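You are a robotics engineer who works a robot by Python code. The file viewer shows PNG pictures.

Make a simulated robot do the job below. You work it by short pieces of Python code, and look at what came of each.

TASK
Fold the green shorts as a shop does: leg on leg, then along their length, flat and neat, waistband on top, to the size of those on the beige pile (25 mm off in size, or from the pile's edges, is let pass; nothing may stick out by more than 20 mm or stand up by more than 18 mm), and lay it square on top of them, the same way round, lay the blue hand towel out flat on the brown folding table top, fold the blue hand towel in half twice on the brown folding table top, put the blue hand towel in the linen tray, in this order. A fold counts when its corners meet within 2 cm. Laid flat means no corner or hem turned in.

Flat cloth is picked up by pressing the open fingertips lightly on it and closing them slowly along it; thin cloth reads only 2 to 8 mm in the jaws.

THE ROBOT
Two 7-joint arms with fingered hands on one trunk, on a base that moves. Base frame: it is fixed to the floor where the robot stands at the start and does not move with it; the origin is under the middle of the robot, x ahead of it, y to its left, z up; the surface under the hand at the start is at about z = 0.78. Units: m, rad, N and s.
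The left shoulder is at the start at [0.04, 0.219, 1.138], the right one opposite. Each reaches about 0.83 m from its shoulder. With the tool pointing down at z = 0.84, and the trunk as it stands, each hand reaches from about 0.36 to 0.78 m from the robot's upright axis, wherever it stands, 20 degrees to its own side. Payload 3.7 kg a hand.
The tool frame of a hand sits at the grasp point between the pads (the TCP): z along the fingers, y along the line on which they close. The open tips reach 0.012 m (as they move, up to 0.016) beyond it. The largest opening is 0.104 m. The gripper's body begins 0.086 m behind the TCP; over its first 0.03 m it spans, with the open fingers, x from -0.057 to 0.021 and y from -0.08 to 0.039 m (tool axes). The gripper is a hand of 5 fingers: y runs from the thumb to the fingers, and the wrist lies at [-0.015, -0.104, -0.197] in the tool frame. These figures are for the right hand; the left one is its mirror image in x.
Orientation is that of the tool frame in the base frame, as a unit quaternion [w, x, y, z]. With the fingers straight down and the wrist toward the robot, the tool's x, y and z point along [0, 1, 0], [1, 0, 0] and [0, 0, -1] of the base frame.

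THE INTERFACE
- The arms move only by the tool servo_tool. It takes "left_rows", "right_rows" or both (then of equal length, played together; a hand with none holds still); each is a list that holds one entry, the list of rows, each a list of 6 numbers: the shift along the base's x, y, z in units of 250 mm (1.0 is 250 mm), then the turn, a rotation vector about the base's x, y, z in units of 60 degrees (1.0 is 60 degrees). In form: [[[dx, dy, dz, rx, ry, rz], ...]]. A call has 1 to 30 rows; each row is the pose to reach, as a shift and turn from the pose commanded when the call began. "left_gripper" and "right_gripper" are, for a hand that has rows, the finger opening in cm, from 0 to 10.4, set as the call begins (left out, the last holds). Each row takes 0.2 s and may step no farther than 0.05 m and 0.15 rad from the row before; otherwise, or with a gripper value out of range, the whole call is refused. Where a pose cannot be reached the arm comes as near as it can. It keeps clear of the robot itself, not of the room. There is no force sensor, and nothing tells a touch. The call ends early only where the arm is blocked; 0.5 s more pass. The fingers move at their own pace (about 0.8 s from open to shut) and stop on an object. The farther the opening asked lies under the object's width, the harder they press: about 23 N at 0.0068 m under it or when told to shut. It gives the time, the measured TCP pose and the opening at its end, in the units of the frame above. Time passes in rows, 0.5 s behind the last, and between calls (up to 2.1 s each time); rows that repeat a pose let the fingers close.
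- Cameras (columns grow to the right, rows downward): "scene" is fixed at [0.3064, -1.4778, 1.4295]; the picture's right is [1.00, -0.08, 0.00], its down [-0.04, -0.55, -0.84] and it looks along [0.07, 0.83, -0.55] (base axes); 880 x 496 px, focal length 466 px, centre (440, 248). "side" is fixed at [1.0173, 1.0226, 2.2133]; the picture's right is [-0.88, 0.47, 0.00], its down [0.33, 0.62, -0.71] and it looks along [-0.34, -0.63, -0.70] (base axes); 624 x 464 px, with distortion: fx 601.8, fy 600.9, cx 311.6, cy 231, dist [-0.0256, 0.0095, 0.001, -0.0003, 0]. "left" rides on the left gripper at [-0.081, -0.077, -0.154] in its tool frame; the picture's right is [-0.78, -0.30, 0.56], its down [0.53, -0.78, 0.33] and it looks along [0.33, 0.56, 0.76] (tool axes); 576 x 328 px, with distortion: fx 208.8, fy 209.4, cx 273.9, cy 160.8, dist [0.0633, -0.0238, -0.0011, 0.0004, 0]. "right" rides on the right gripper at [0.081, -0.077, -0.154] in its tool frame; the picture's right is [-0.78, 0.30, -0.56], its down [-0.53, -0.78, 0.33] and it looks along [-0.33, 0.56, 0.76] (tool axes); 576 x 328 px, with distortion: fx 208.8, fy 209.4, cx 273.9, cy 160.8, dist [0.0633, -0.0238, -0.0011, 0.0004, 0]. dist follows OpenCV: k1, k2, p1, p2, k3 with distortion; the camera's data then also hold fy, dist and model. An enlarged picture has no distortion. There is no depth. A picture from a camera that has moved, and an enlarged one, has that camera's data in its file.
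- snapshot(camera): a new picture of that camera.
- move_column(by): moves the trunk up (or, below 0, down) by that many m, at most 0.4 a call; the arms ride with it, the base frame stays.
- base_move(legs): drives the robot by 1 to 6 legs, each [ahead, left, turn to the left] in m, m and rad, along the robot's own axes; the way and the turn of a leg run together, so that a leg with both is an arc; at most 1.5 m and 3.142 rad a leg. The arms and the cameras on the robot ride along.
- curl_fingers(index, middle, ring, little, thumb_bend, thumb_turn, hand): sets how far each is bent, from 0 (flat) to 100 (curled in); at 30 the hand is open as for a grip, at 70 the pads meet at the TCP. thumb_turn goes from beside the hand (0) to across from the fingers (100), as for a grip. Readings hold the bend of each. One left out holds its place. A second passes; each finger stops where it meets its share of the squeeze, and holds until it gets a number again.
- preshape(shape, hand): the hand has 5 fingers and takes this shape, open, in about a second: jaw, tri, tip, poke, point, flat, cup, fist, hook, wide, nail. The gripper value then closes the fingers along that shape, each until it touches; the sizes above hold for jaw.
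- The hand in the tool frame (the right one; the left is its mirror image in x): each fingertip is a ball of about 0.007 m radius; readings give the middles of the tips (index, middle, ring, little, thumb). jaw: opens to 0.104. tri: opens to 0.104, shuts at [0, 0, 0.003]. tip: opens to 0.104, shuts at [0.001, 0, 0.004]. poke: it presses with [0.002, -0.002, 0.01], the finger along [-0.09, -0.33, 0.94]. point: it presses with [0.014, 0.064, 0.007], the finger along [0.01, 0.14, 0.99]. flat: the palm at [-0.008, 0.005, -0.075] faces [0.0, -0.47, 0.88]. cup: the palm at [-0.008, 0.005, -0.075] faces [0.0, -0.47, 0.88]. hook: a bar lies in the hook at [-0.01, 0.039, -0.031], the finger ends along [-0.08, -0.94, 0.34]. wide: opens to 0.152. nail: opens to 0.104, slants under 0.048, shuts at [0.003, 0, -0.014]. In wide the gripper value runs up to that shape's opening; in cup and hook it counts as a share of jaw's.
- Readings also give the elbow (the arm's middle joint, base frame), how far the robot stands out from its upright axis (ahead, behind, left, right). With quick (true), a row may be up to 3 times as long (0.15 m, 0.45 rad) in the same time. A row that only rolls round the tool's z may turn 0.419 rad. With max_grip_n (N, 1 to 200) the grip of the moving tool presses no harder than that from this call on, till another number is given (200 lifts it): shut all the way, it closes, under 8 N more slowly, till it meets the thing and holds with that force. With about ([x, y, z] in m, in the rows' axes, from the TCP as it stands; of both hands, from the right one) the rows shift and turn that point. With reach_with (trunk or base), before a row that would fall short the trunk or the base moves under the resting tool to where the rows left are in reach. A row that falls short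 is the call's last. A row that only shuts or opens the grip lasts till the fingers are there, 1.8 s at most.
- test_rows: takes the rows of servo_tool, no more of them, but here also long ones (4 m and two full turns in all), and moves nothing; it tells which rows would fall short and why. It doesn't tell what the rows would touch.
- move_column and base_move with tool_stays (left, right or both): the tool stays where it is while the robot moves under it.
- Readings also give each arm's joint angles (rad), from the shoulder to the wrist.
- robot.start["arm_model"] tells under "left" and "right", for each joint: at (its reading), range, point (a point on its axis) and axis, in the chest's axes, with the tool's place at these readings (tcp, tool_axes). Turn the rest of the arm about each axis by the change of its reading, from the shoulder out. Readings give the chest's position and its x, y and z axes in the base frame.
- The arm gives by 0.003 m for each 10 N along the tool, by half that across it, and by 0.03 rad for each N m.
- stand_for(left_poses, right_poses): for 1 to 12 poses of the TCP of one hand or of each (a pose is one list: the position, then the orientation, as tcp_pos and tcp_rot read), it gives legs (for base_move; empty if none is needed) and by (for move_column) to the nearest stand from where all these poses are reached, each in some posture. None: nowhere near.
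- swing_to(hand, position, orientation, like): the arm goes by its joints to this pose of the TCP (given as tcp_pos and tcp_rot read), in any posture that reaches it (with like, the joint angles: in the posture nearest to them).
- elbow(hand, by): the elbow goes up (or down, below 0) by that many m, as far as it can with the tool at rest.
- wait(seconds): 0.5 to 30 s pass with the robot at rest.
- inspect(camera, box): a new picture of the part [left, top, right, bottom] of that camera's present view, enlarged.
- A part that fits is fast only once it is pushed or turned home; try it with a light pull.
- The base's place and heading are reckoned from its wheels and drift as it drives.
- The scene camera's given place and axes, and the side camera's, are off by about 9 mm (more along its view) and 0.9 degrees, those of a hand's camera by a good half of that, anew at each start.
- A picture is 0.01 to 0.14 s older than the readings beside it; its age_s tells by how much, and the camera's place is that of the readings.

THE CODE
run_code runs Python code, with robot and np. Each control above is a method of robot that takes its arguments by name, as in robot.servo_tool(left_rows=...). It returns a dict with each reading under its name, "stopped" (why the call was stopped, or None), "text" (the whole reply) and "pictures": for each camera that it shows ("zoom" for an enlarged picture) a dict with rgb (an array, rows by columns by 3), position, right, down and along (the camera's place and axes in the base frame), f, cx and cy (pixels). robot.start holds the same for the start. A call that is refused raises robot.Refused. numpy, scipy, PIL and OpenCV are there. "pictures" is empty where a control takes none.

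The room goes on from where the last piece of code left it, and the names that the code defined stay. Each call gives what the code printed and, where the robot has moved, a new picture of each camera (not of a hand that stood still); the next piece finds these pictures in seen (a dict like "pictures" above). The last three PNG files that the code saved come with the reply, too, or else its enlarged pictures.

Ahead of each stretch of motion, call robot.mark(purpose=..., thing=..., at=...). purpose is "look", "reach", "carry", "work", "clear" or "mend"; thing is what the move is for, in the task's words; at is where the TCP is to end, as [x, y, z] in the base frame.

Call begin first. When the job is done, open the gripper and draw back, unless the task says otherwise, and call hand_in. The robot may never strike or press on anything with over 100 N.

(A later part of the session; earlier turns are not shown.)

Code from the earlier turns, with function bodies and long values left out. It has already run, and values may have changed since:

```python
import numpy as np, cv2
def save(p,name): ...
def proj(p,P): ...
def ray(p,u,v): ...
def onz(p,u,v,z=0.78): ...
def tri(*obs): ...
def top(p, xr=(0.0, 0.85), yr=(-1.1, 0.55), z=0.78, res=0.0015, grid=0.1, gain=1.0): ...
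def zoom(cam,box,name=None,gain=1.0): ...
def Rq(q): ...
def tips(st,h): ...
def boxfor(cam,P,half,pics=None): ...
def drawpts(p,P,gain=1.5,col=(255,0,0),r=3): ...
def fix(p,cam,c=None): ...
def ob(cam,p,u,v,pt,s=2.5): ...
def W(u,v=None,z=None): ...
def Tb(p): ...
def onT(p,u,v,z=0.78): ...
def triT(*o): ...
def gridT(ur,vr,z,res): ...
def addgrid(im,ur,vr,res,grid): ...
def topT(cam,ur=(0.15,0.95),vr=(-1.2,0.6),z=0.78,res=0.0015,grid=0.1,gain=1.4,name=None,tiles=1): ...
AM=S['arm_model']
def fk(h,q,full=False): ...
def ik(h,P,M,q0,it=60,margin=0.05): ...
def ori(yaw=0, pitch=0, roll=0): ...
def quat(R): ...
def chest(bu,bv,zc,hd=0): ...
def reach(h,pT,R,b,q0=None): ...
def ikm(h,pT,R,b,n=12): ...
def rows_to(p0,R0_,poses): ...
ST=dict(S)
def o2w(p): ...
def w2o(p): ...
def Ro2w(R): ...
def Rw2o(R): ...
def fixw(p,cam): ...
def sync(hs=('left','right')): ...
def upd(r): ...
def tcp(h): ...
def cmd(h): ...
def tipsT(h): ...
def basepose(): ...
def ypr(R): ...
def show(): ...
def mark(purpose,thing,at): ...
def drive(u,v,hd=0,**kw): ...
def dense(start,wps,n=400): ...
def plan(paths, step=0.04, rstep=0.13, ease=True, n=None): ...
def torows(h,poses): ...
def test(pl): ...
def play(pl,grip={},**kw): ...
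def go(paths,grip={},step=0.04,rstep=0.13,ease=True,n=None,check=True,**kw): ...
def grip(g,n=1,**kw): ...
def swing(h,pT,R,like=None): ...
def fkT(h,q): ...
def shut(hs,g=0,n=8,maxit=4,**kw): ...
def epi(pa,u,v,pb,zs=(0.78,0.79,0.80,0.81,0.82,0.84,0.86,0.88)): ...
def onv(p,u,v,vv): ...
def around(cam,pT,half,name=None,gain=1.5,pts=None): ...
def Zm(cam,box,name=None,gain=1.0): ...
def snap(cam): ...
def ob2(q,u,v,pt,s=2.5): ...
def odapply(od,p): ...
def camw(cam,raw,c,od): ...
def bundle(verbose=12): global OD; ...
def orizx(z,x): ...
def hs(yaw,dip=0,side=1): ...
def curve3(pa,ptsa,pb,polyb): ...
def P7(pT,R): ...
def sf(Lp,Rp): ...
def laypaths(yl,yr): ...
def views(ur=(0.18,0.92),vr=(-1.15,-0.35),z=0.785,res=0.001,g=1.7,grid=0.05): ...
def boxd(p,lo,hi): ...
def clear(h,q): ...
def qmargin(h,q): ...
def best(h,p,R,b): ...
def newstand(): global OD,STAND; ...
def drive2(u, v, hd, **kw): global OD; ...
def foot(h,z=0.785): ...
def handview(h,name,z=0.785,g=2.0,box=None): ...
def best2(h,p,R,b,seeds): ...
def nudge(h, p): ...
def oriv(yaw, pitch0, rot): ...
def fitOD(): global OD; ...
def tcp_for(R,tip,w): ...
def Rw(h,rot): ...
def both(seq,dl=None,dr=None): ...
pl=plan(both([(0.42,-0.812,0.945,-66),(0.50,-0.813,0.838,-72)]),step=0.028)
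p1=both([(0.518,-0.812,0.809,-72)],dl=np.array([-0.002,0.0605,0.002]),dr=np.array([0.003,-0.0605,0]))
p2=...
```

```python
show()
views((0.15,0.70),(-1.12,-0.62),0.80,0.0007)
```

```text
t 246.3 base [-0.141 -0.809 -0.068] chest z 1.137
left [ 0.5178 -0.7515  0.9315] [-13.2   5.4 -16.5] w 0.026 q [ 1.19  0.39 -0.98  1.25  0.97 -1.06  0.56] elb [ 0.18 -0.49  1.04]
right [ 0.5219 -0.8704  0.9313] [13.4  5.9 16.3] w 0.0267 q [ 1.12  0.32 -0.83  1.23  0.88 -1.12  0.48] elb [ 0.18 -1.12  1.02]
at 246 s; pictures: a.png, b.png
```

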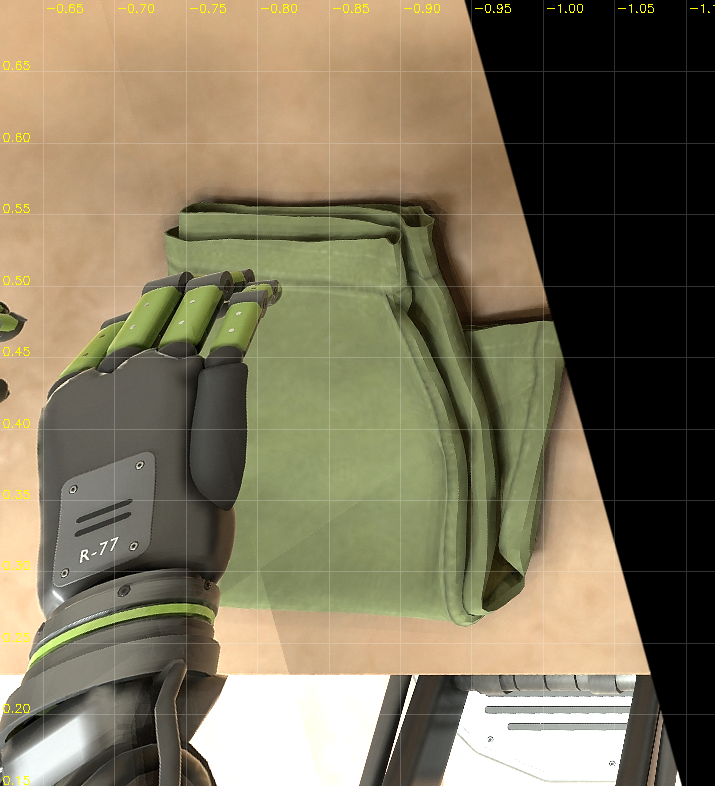

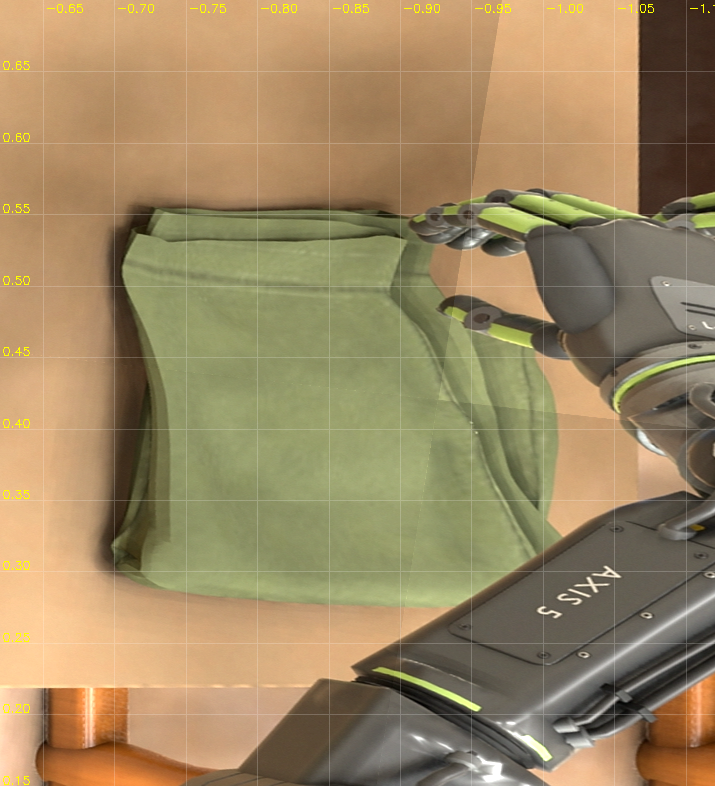

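```python
ps=snap('scene'); pd=snap('side')
save(ps['rgb'],'c.png') if False else None
from PIL import Image
Image.fromarray(ps['rgb']).resize((1760,992),Image.LANCZOS).save('a.png')
Image.fromarray(pd['rgb']).resize((1248,928),Image.LANCZOS).save('b.png')
```

```text
at 246 s; pictures: a.png, b.png
```

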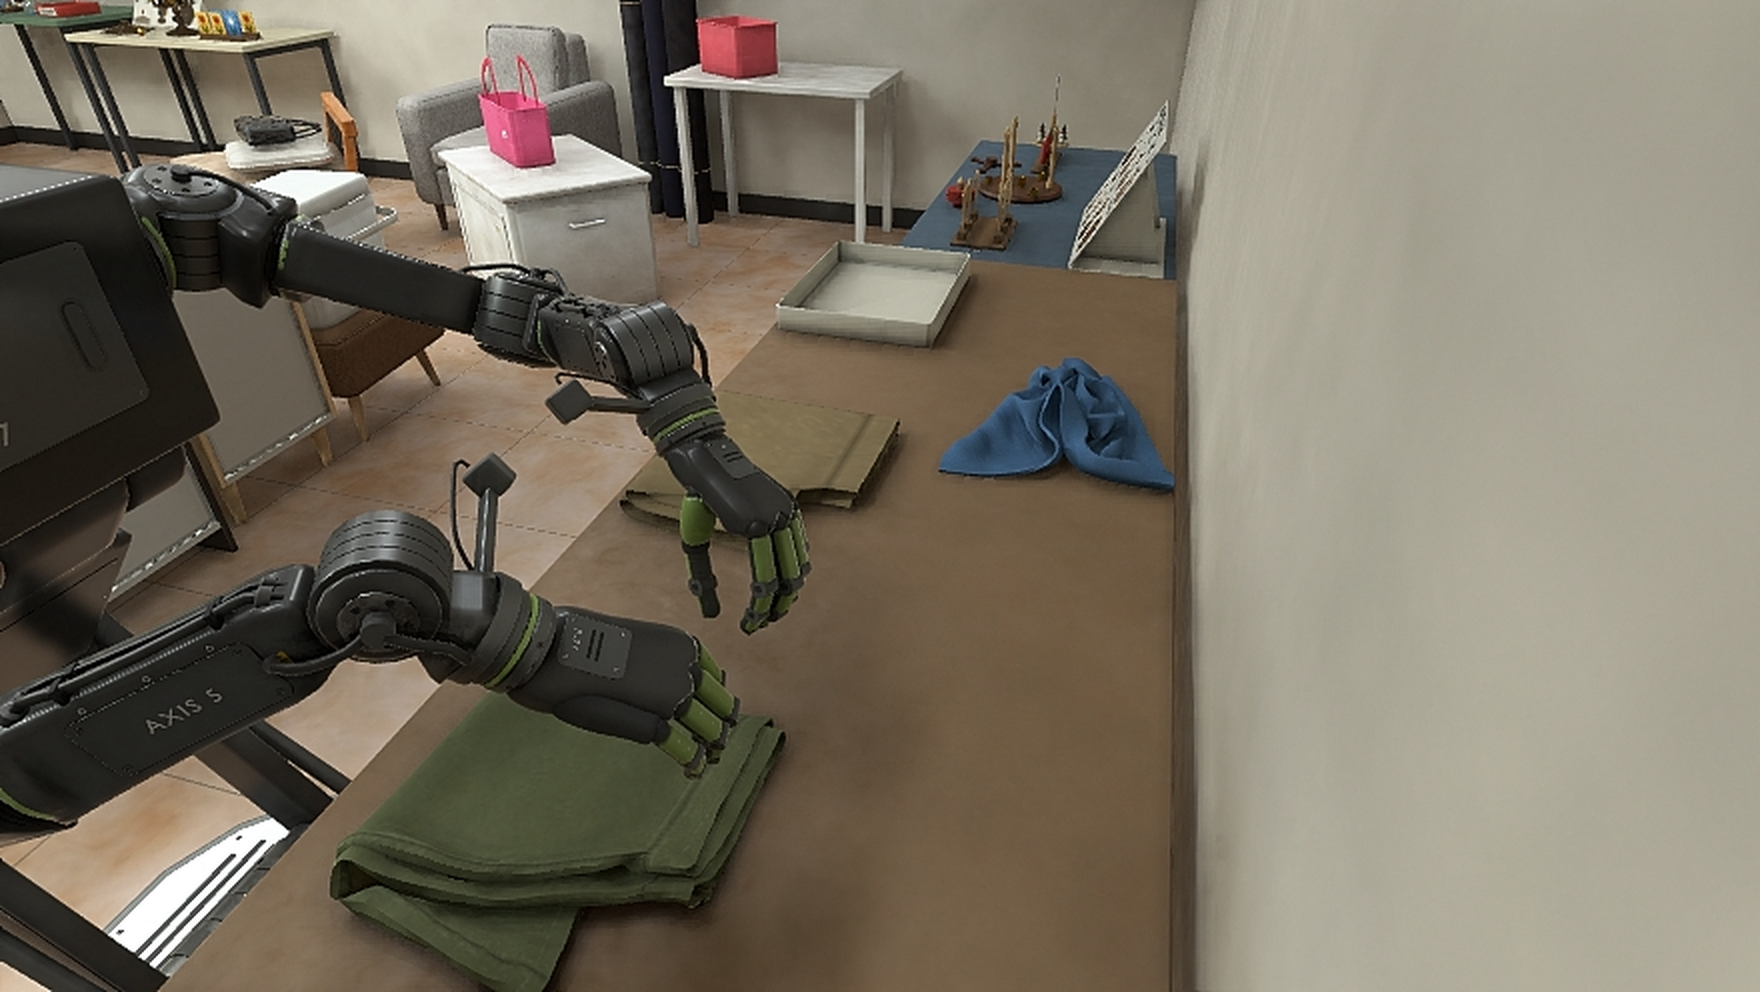

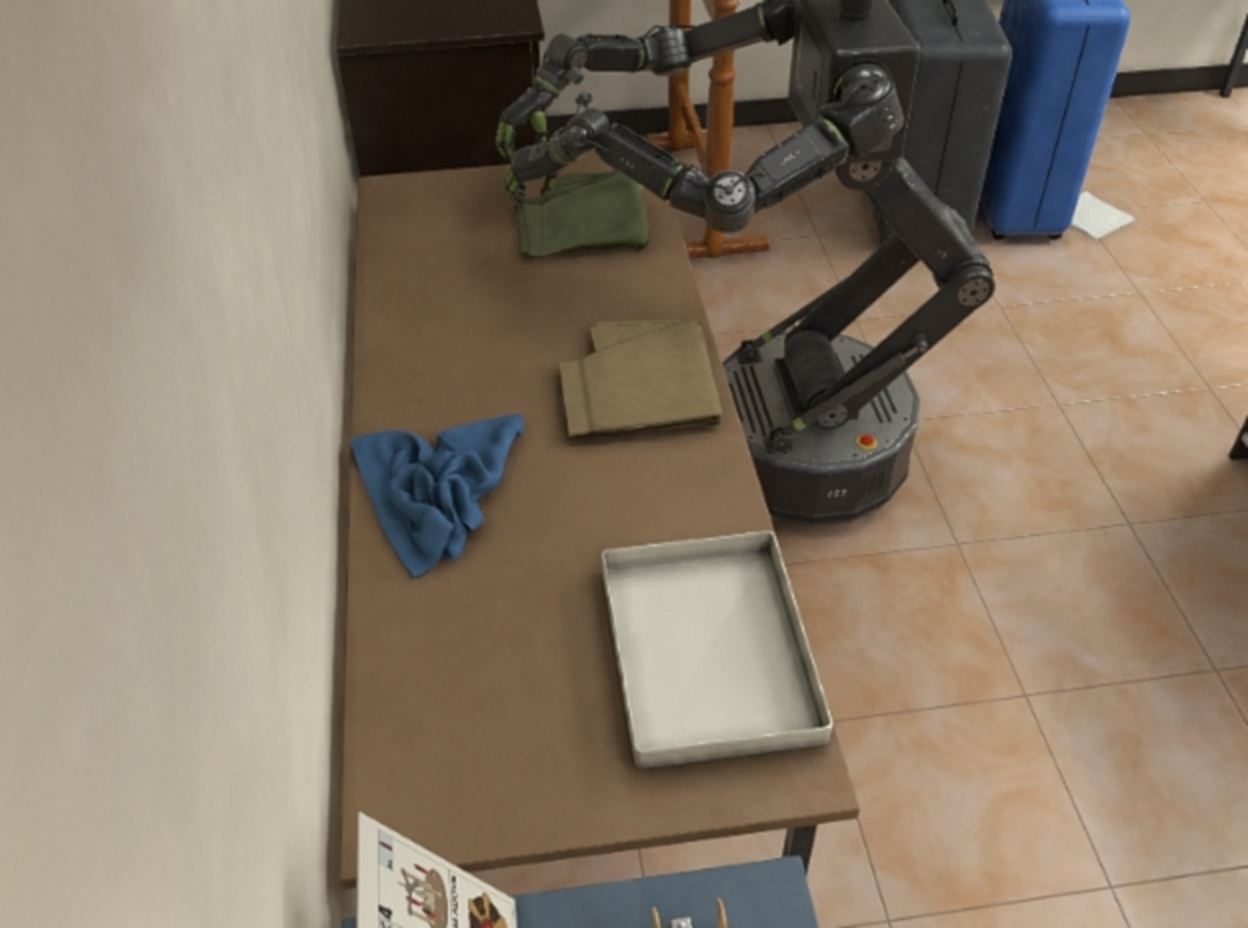

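```python
qs=Zm('scene',[150,330,410,496],'a.png',1.8)
qd=Zm('side',[248,75,338,140],'b.png',1.6)
print(qs['rgb'].shape,qd['rgb'].shape)
ql=snap('left'); qr=snap('right')
im=np.vstack([ql['rgb'],qr['rgb']])
Image.fromarray(np.clip(im*1.5,0,255).astype(np.uint8)).resize((1152,1312),Image.LANCZOS).save('c.png')
```

```text
(496, 880, 3) (458, 624, 3)
at 246 s; pictures: a.png, b.png, c.png
```

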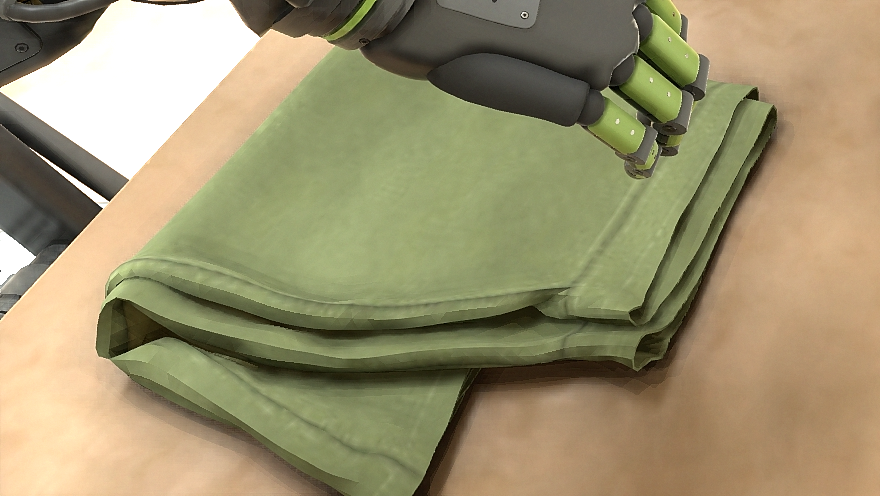

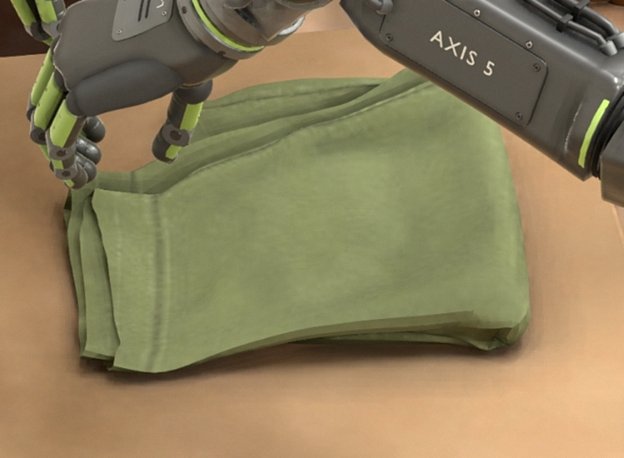

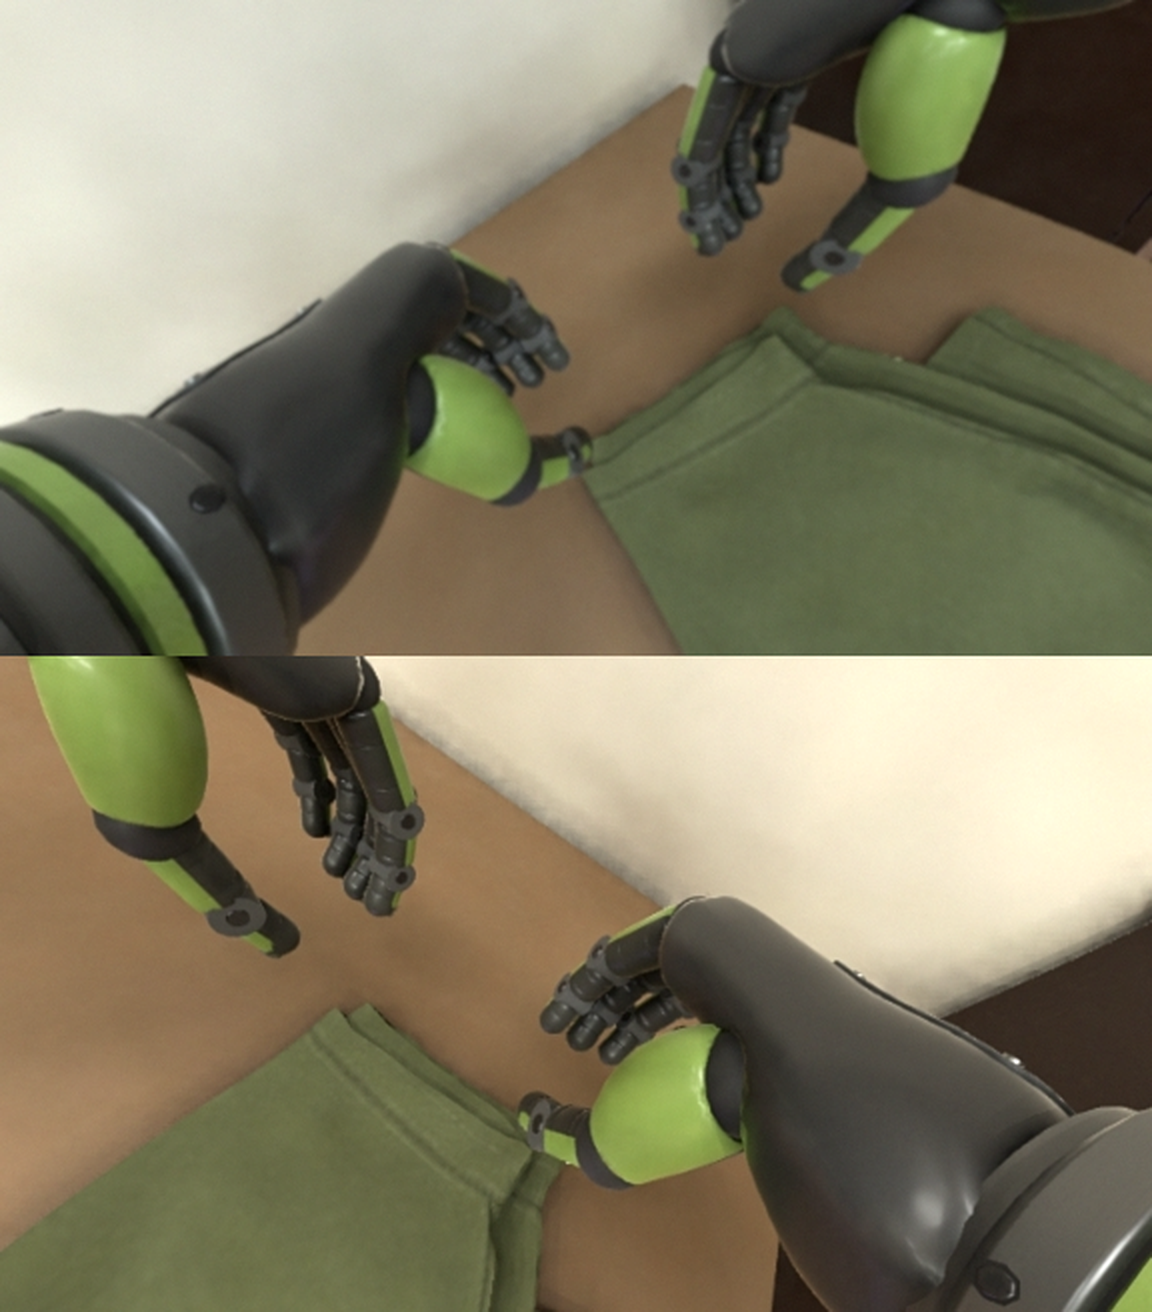

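```python
print('wb right top',triT((qs,641,307),(qd,93,190)))
print('wb right top (with left cam)',triT((qs,641,307),(qd,93,190),(ql,777/2,336/2)))
print('wb left top',triT((qs,756,87),(qd,119,343)))
print('wb left top',triT((qs,756,87),(qd,119,343),(qr,337/2,(1009-656)/2)))
print('wb seam right',triT((qs,565,288),(qd,157,195)))
for (x,y) in [(135,257),(108,280),(105,300),(98,325),(100,355),(130,378),(200,268),(300,300),(400,305)]:
    print((x,y),[np.round(onv(qs,x,y,vv),3).tolist() for vv in(-0.96,-0.98,-1.0)])
for (x,y) in [(500,325),(515,312),(527,320),(510,343),(490,348),(400,315),(400,340),(300,330),(300,342)]:
    print('side',(x,y),[np.round(onv(qd,x,y,vv),3).tolist() for vv in(-0.72,-0.73,-0.74)])
```

```text
wb right top (array([ 0.535 , -0.8942,  0.8056]), [0.0009, 0.0009])
wb right top (with left cam) (array([ 0.5336, -0.8964,  0.8053]), [0.0033, 0.0008, 0.0038])
wb left top (array([ 0.5345, -0.7356,  0.801 ]), [0.0028, 0.0028])
wb left top (array([ 0.5337, -0.7359,  0.8003]), [0.0035, 0.0022, 0.0016])
wb seam right (array([ 0.4937, -0.8916,  0.8008]), [0.0017, 0.0017])
(135, 257) [[0.305, -0.96, 0.847], [0.335, -0.98, 0.884], [0.365, -1.0, 0.92]]
(108, 280) [[0.279, -0.96, 0.82], [0.311, -0.98, 0.858], [0.342, -1.0, 0.896]]
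(105, 300) [[0.27, -0.96, 0.8], [0.302, -0.98, 0.84], [0.334, -1.0, 0.879]]
(98, 325) [[0.256, -0.96, 0.774], [0.289, -0.98, 0.815], [0.322, -1.0, 0.856]]
(100, 355) [[0.246, -0.96, 0.744], [0.28, -0.98, 0.787], [0.313, -1.0, 0.83]]
(130, 378) [[0.26, -0.96, 0.728], [0.292, -0.98, 0.772], [0.325, -1.0, 0.817]]
(200, 268) [[0.344, -0.96, 0.853], [0.371, -0.98, 0.889], [0.398, -1.0, 0.925]]
(300, 300) [[0.397, -0.96, 0.848], [0.421, -0.98, 0.885], [0.445, -1.0, 0.921]]
(400, 305) [[0.454, -0.96, 0.866], [0.475, -0.98, 0.902], [0.495, -1.0, 0.937]]
side (500, 325) [[0.308, -0.72, 0.801], [0.306, -0.73, 0.794], [0.305, -0.74, 0.787]]
side (515, 312) [[0.299, -0.72, 0.809], [0.297, -0.73, 0.802], [0.296, -0.74, 0.796]]
side (527, 320) [[0.292, -0.72, 0.803], [0.29, -0.73, 0.796], [0.289, -0.74, 0.789]]
side (510, 343) [[0.302, -0.72, 0.788], [0.3, -0.73, 0.781], [0.299, -0.74, 0.774]]
side (490, 348) [[0.314, -0.72, 0.786], [0.312, -0.73, 0.779], [0.311, -0.74, 0.772]]
side (400, 315) [[0.367, -0.72, 0.815], [0.366, -0.73, 0.808], [0.365, -0.74, 0.801]]
side (400, 340) [[0.367, -0.72, 0.797], [0.366, -0.73, 0.79], [0.365, -0.74, 0.783]]
side (300, 330) [[0.426, -0.72, 0.81], [0.425, -0.73, 0.804], [0.424, -0.74, 0.797]]
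side (300, 342) [[0.427, -0.72, 0.802], [0.426, -0.73, 0.795], [0.425, -0.74, 0.788]]
at 246 s; pictures: none, as the robot has not moved
```

```python
for h in('left','right'):
    print(h,[np.round(j['range'],2).tolist() for j in robot.start['arm_model'][h]['joints']] if 'joints' in robot.start['arm_model'][h] else robot.start['arm_model'][h].keys())
b=(-0.141,-0.809,1.137,0)
for h,vv,sg in(('left',-0.775,-1),('right',-0.94,1)):
    q=ST[h+'_joint angles']
    for (u,z,p) in[(0.29,0.80,0),(0.24,0.80,5),(0.2,0.78,35),(0.198,0.785,52),(0.198,0.787,70),(0.3,0.93,55),(0.42,1.10,40),(0.27,0.825,55)]:
        r=reach(h,(u,vv,z),ori(sg*20,p),b,q);q=r[0]
        print(h,(u,z,p),np.round(q,2),np.round(r[1:],4),'clear',round(clear(h,q),3))
```

```text
left dict_keys(['at', 'range', 'point', 'axis', 'slides', 'tcp', 'tool_axes'])
right dict_keys(['at', 'range', 'point', 'axis', 'slides', 'tcp', 'tool_axes'])
left (0.29, 0.8, 0) [ 0.88  0.53 -1.28  2.02  0.45 -1.38  1.02] [0.0001] clear 0.153
left (0.24, 0.8, 5) [ 0.78  0.58 -1.34  2.22  0.25 -1.44  1.13] [0.0003] clear 0.104
left (0.2, 0.78, 35) [ 0.43  0.69 -1.56  2.24 -0.8  -1.22  1.47] [0.0002] clear 0.024
left (0.198, 0.785, 52) [ 0.33  0.69 -1.6   2.09 -1.3  -1.19  1.75] [0.0001] clear 0.028
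left (0.198, 0.787, 70) [ 0.29  0.62 -1.62  1.83 -1.73 -1.31  2.05] [0.0001] clear 0.026
left (0.3, 0.93, 55) [ 0.6   0.7  -1.32  2.3  -0.78 -1.09  1.43] [0.0002] clear 0.074
left (0.42, 1.1, 40) [ 1.28  0.58 -1.06  2.05  0.38 -1.21  1.01] [0.] clear 0.198
left (0.27, 0.825, 55) [ 0.36  0.68 -1.36  2.08 -1.18 -1.    1.69] [0.] clear 0.067
right (0.29, 0.8, 0) [ 0.64  0.79 -0.98  2.12  0.54 -1.27  0.77] [0.0002] clear 0.162
right (0.24, 0.8, 5) [ 0.49  0.88 -1.    2.33  0.33 -1.24  0.9 ] [0.] clear 0.109
right (0.2, 0.78, 35) [-0.13  0.95 -0.91  2.31 -0.86 -0.76  1.45] [0.0001] clear 0.047
right (0.198, 0.785, 52) [-0.32  0.86 -0.81  2.14 -1.62 -0.69  2.01] [0.0001] clear 0.043
right (0.198, 0.787, 70) [-0.25  0.77 -0.9   1.87 -2.14 -0.98  2.45] [0.0001] clear 0.04
right (0.3, 0.93, 55) [ 0.06  0.9  -0.67  2.36 -0.73 -0.65  1.39] [0.0001] clear 0.093
right (0.42, 1.1, 40) [ 1.12  0.85 -0.85  2.11  0.56 -1.03  0.83] [0.0001] clear 0.21
right (0.27, 0.825, 55) [-0.2   0.76 -0.64  2.13 -1.41 -0.5   1.87] [0.0002] clear 0.093
at 246 s; pictures: none, as the robot has not moved
```

```python
print(np.round(AM['left']['range'],2).tolist());print(np.round(AM['right']['range'],2).tolist())
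VL,VR=-0.778,-0.935
def tp(seq,w,yaw=20,vl=VL,vr=VR):
    out={'left':[],'right':[]}
    for (u,z,p) in seq:
        for h,vv,sg in(('left',vl,-1),('right',vr,1)):
            R=ori(sg*yaw,p);out[h].append((tcp_for(R,(u,vv,z),w),R))
    return out
P1=tp([(0.345,0.875,0),(0.323,0.835,0),(0.323,0.799,0)],6.5)
for h in P1: print(h,[p[0].round(3).tolist() for p in P1[h]])
# elbows / thumbs along the drag
seq=[(0.323,0.799,0),(0.27,0.799,2),(0.24,0.799,14),(0.222,0.799,30),(0.215,0.799,50),(0.212,0.799,66)]
P2=tp(seq,6.5)
for h in P2:
    q=ST[h+'_joint angles']
    for p,R in P2[h]:
        q,e=reach(h,p,R,b,q);th=p+Tb(R.apply([0,-0.0395,0.003]))
        print(h,p.round(3),'thumb',th.round(3),q.round(2),round(e,4),round(clear(h,q),3))
```

```text
[[-1.15, 2.97], [-0.4, 2.57], [-2.57, 2.57], [0.03, 2.51], [-2.86, 2.86], [-2.01, 2.01], [-3.0, 3.0]]
[[-1.15, 2.97], [-0.4, 2.57], [-2.57, 2.57], [0.03, 2.51], [-2.86, 2.86], [-2.01, 2.01], [-3.0, 3.0]]
left [[0.308, -0.764, 0.879], [0.286, -0.764, 0.839], [0.286, -0.764, 0.803]]
right [[0.308, -0.949, 0.879], [0.286, -0.949, 0.839], [0.286, -0.949, 0.803]]
left [ 0.286 -0.764  0.803] thumb [ 0.249 -0.751  0.8  ] [ 0.87  0.56 -1.27  2.06  0.46 -1.39  1.01] 0.0001 0.153
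left [ 0.233 -0.764  0.802] thumb [ 0.196 -0.751  0.797] [ 0.79  0.6  -1.32  2.24  0.32 -1.47  1.11] 0.0002 0.106
left [ 0.203 -0.765  0.793] thumb [ 0.168 -0.752  0.781] [ 0.64  0.66 -1.44  2.36 -0.11 -1.41  1.23] 0.0 0.049
left [ 0.188 -0.766  0.783] thumb [ 0.157 -0.754  0.76 ] [ 0.46  0.72 -1.57  2.32 -0.68 -1.27  1.41] 0.0001 0.008
left [ 0.188 -0.768  0.771] thumb [ 0.167 -0.76   0.739] [ 0.32  0.71 -1.62  2.08 -1.3  -1.19  1.77] 0.0002 0.02
left [ 0.193 -0.771  0.765] thumb [ 0.181 -0.767  0.727] [ 0.27  0.63 -1.63  1.81 -1.68 -1.3   2.06] 0.0 0.021
right [ 0.286 -0.949  0.803] thumb [ 0.249 -0.962  0.8  ] [ 0.63  0.82 -0.97  2.15  0.55 -1.26  0.76] 0.0002 0.162
right [ 0.233 -0.949  0.802] thumb [ 0.196 -0.962  0.797] [ 0.51  0.9  -0.98  2.34  0.41 -1.27  0.88] 0.0002 0.109
right [ 0.203 -0.948  0.793] thumb [ 0.168 -0.961  0.781] [ 0.25  1.   -1.    2.44 -0.03 -1.08  1.05] 0.0001 0.052
right [ 0.188 -0.947  0.783] thumb [ 0.157 -0.959  0.76 ] [-0.08  1.02 -0.96  2.38 -0.7  -0.83  1.37] 0.0001 0.032
right [ 0.188 -0.945  0.771] thumb [ 0.167 -0.953  0.739] [-0.31  0.89 -0.85  2.13 -1.61 -0.72  2.02] 0.0002 0.034
right [ 0.193 -0.942  0.765] thumb [ 0.181 -0.946  0.727] [-0.25  0.78 -0.93  1.85 -2.09 -0.96  2.43] 0.0001 0.035
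at 246 s; pictures: none, as the robot has not moved
```

```python
mark('reach','green shorts',P1['right'][-1][0])
go(P1,grip={'left':6.5,'right':6.5},step=np.array([0.045,0.03,0.015]) if False else 0.035)
show()
for h in('left','right'): print(h,tipsT(h).round(3).tolist())
qs=Zm('scene',[130,300,410,496],'a.png',1.8)
qd=Zm('side',[248,70,358,150],'b.png',1.6)
```

```text
11 rows; ['every row is in reach']
t 249.8 base [-0.141 -0.809 -0.068] chest z 1.1365
left [ 0.2869 -0.7648  0.8055] [-20.   -0.1   0.2] w 0.0655 q [ 0.89  0.58 -1.28  2.07  0.47 -1.38  1.03] elb [ 0.11 -0.43  0.97]
right [ 0.284  -0.9483  0.8052] [20.2  0.2  0. ] w 0.0642 q [ 0.64  0.81 -0.97  2.16  0.55 -1.28  0.77] elb [ 0.05 -1.25  0.96]
left [[0.323, -0.784, 0.802], [0.328, -0.768, 0.801], [0.334, -0.753, 0.805], [0.341, -0.739, 0.818], [0.249, -0.751, 0.803]]
right [[0.318, -0.93, 0.802], [0.325, -0.945, 0.803], [0.331, -0.961, 0.805], [0.337, -0.975, 0.817], [0.246, -0.962, 0.803]]
at 250 s; pictures: scene, right, left, side, a.png, b.png
```

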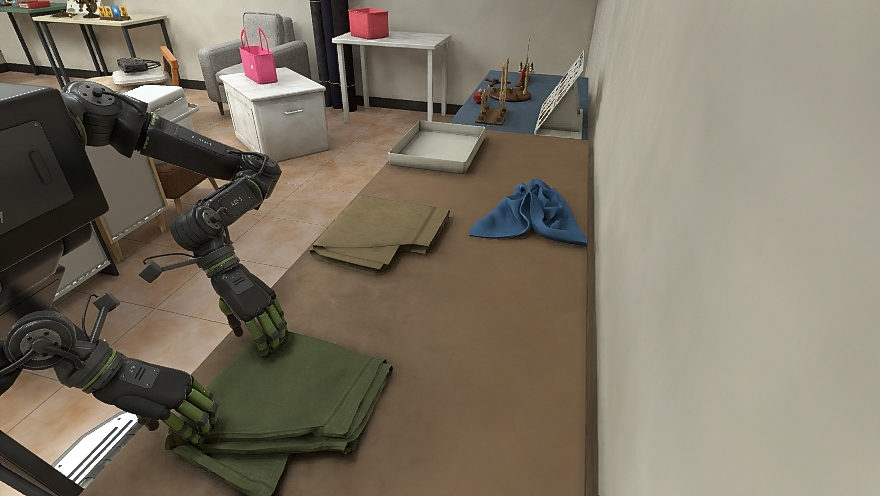

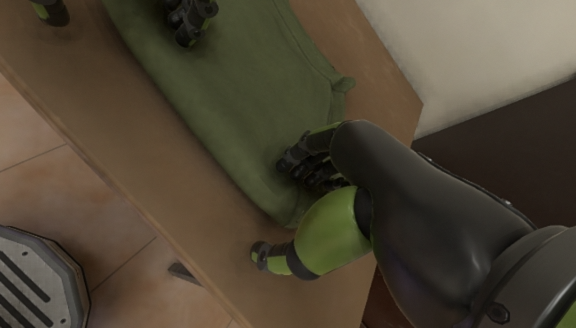

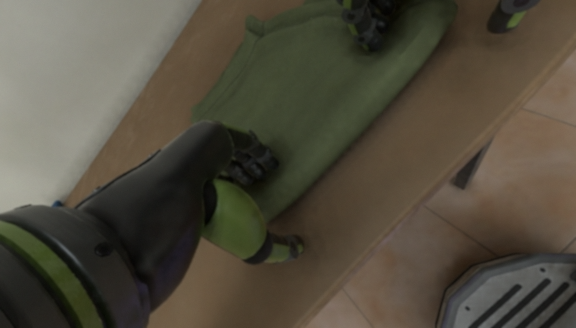

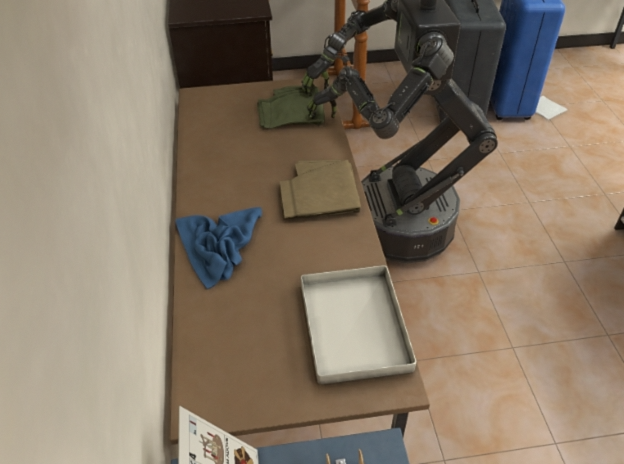

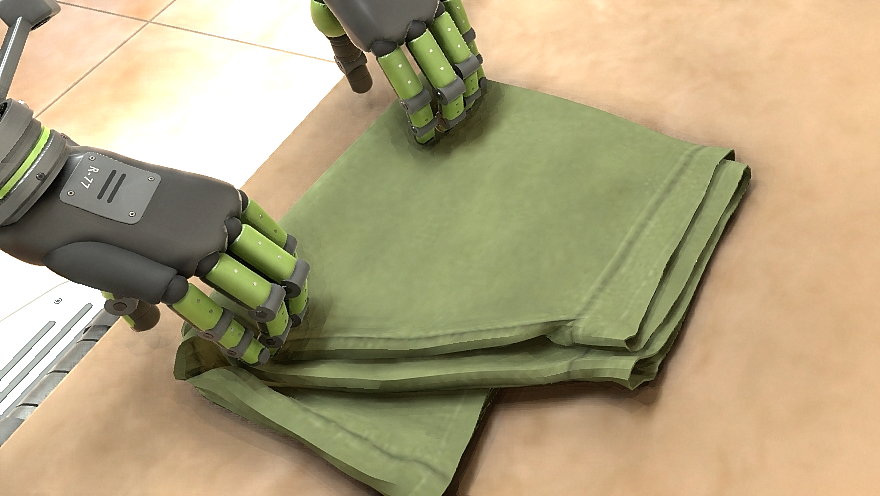

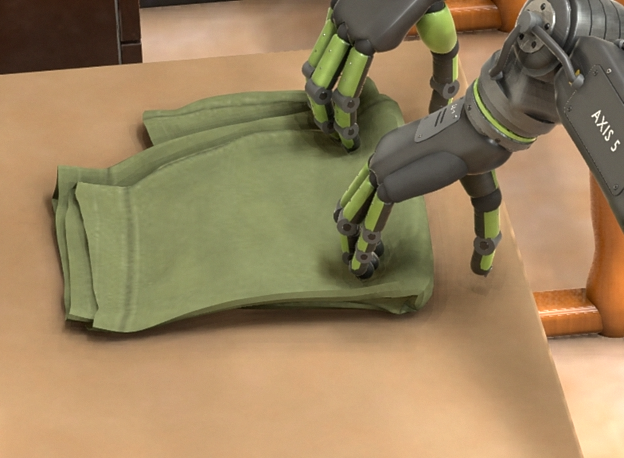

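```python
seq=[(0.27,0.7975,2),(0.24,0.7975,16),(0.224,0.798,34),(0.218,0.7985,50)]
P2=tp(seq,6.5)
mark('work','green shorts',P2['right'][-1][0])
go(P2,step=0.022,rstep=0.12)
show()
for h in('left','right'): print(h,tipsT(h).round(3).tolist())
qs=Zm('scene',[60,300,380,496],'a.png',1.8)
qd=Zm('side',[258,70,378,160],'b.png',1.6)
```

```text
11 rows; ['every row is in reach']
t 253.2 base [-0.141 -0.809 -0.068] chest z 1.1371
left [ 0.1888 -0.7694  0.7714] [-20.2  50.4   0.4] w 0.0665 q [ 0.34  0.71 -1.64  2.08 -1.3  -1.22  1.78] elb [-0.02 -0.4   0.9 ]
right [ 0.1893 -0.943   0.7723] [20.1 49.8 -0.1] w 0.0648 q [-0.24  0.91 -0.94  2.13 -1.56 -0.78  1.99] elb [-0.14 -1.27  0.93]
left [[0.214, -0.785, 0.801], [0.219, -0.769, 0.799], [0.223, -0.753, 0.803], [0.22, -0.735, 0.812], [0.167, -0.761, 0.738]]
right [[0.214, -0.928, 0.8], [0.221, -0.943, 0.8], [0.223, -0.961, 0.803], [0.22, -0.977, 0.811], [0.166, -0.951, 0.74]]
at 253 s; pictures: scene, right, left, side, a.png, b.png
```

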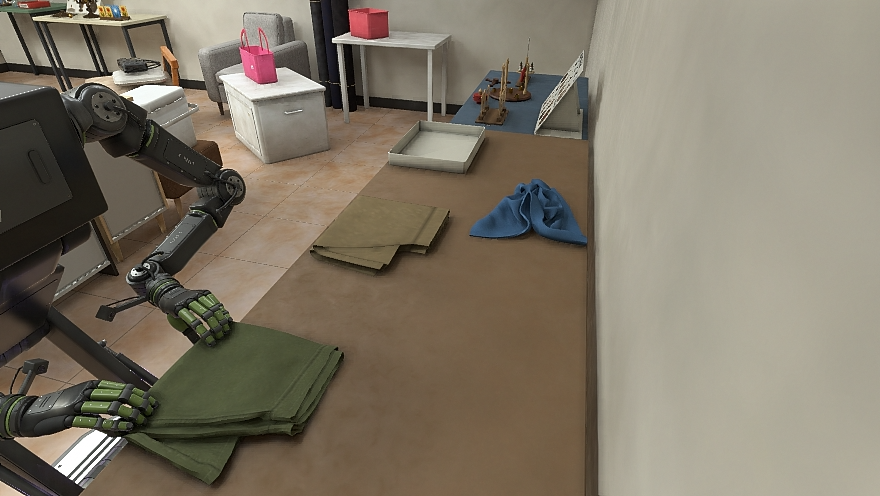

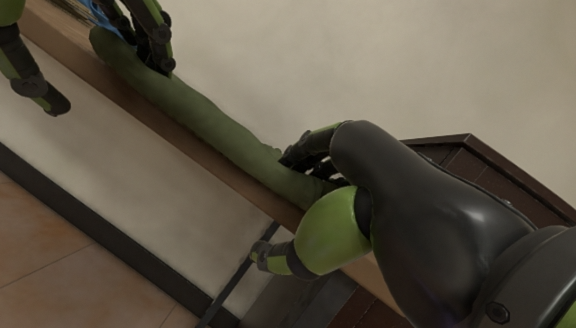

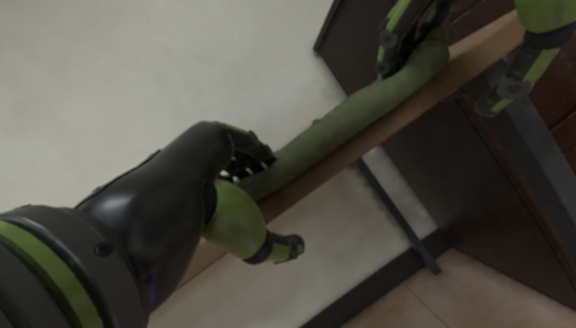

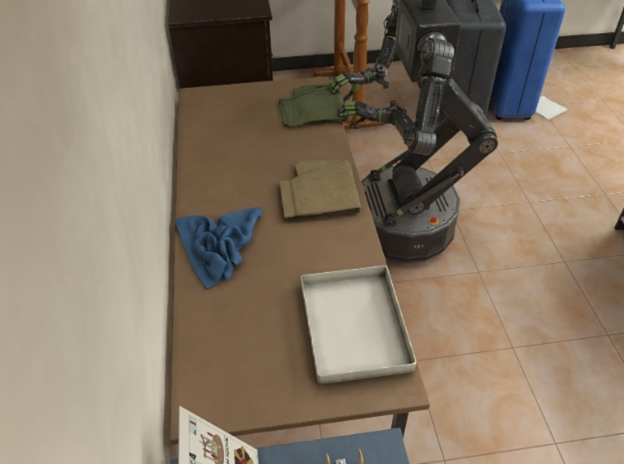

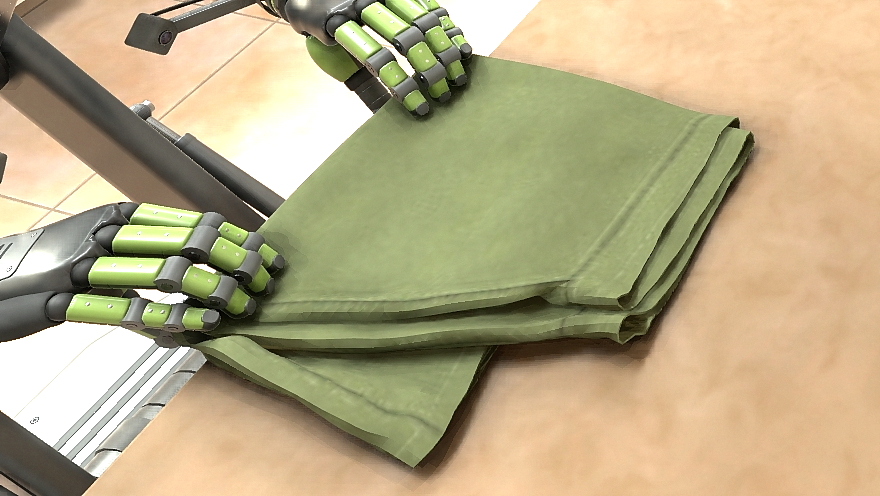

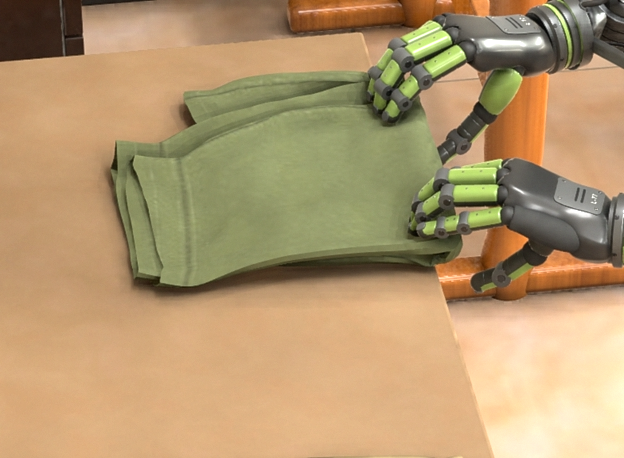

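```python
print('wb right top',triT((qs,631,294),(qd,134,157)))
print('wb left top',triT((qs,738,119),(qd,160,282)))
print('wb right bot',triT((qs,617,337),(qd,117,141)))
print('hem',triT((qs,415,467),(qd,183,93)))
print('fold left',[np.round(onv(qd,462,243,vv),3).tolist() for vv in(-0.72,-0.73,-0.74)])
print('fold mid (scene)',[np.round(onT(qs,310,173,z),3).tolist() for z in(0.79,0.80,0.81)])
print('fold mid (side)',[np.round(onT(qd,437,150,z),3).tolist() for z in(0.79,0.80,0.81)])
views((0.12,0.55),(-1.08,-0.66),0.80,0.0006)
```

```text
wb right top (array([ 0.4441, -0.8883,  0.805 ]), [0.0016, 0.0016])
wb left top (array([ 0.4388, -0.7246,  0.7927]), [0.0009, 0.0009])
wb right bot (array([ 0.4536, -0.9173,  0.8046]), [0.0006, 0.0006])
hem (array([ 0.3845, -1.0107,  0.7897]), [0.0034, 0.0034])
fold left [[0.194, -0.72, 0.807], [0.192, -0.73, 0.8], [0.19, -0.74, 0.793]]
fold mid (scene) [[0.172, -0.85, 0.79], [0.182, -0.857, 0.8], [0.191, -0.864, 0.81]]
fold mid (side) [[0.185, -0.883, 0.79], [0.188, -0.868, 0.8], [0.191, -0.852, 0.81]]
at 253 s; pictures: a.png, b.png
```

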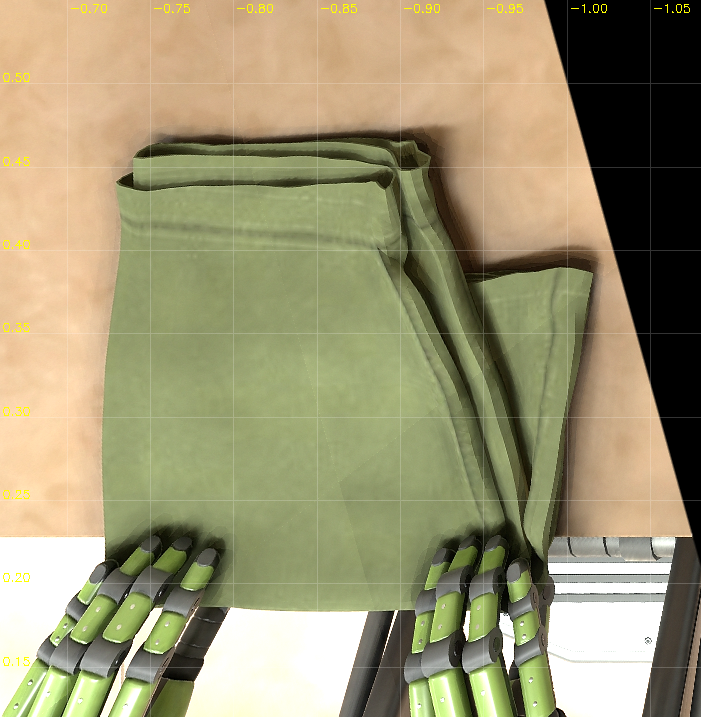

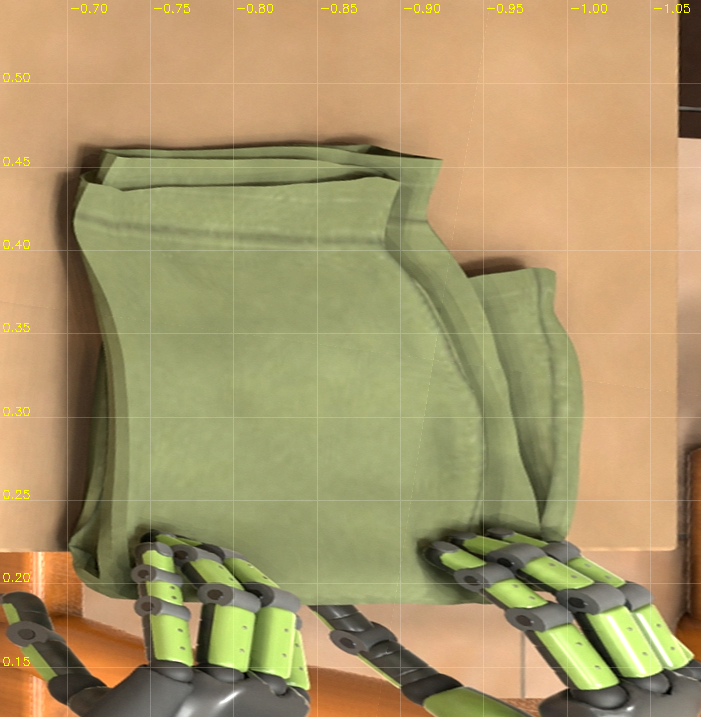

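```python
P3=tp([(0.226,0.816,50),(0.241,0.813,48),(0.243,0.7975,48),(0.217,0.7975,52)],6.5,vl=-0.774,vr=-0.925)
mark('work','green shorts',P3['right'][-1][0])
go(P3,step=0.014,rstep=0.12,check=False)
show()
for h in('left','right'): print(h,tipsT(h).round(3).tolist())
qs=Zm('scene',[60,300,380,496])
qd=Zm('side',[258,70,378,160])
views((0.12,0.55),(-1.08,-0.66),0.80,0.0006)
```

```text
t 255.6 base [-0.141 -0.809 -0.068] chest z 1.1357
left [ 0.1912 -0.7643  0.7702] [-20.   51.9   0.2] w 0.0665 q [ 0.34  0.72 -1.64  2.06 -1.34 -1.21  1.82] elb [-0.02 -0.4   0.9 ]
right [ 0.1904 -0.9317  0.7705] [20.2 52.  -0.3] w 0.0639 q [-0.24  0.86 -0.95  2.1  -1.63 -0.78  2.02] elb [-0.14 -1.26  0.92]
left [[0.215, -0.779, 0.8], [0.221, -0.764, 0.799], [0.224, -0.748, 0.802], [0.221, -0.73, 0.811], [0.17, -0.756, 0.736]]
right [[0.213, -0.916, 0.799], [0.219, -0.934, 0.8], [0.223, -0.95, 0.802], [0.22, -0.967, 0.81], [0.169, -0.939, 0.737]]
at 256 s; pictures: scene, right, left, side, a.png, b.png
```

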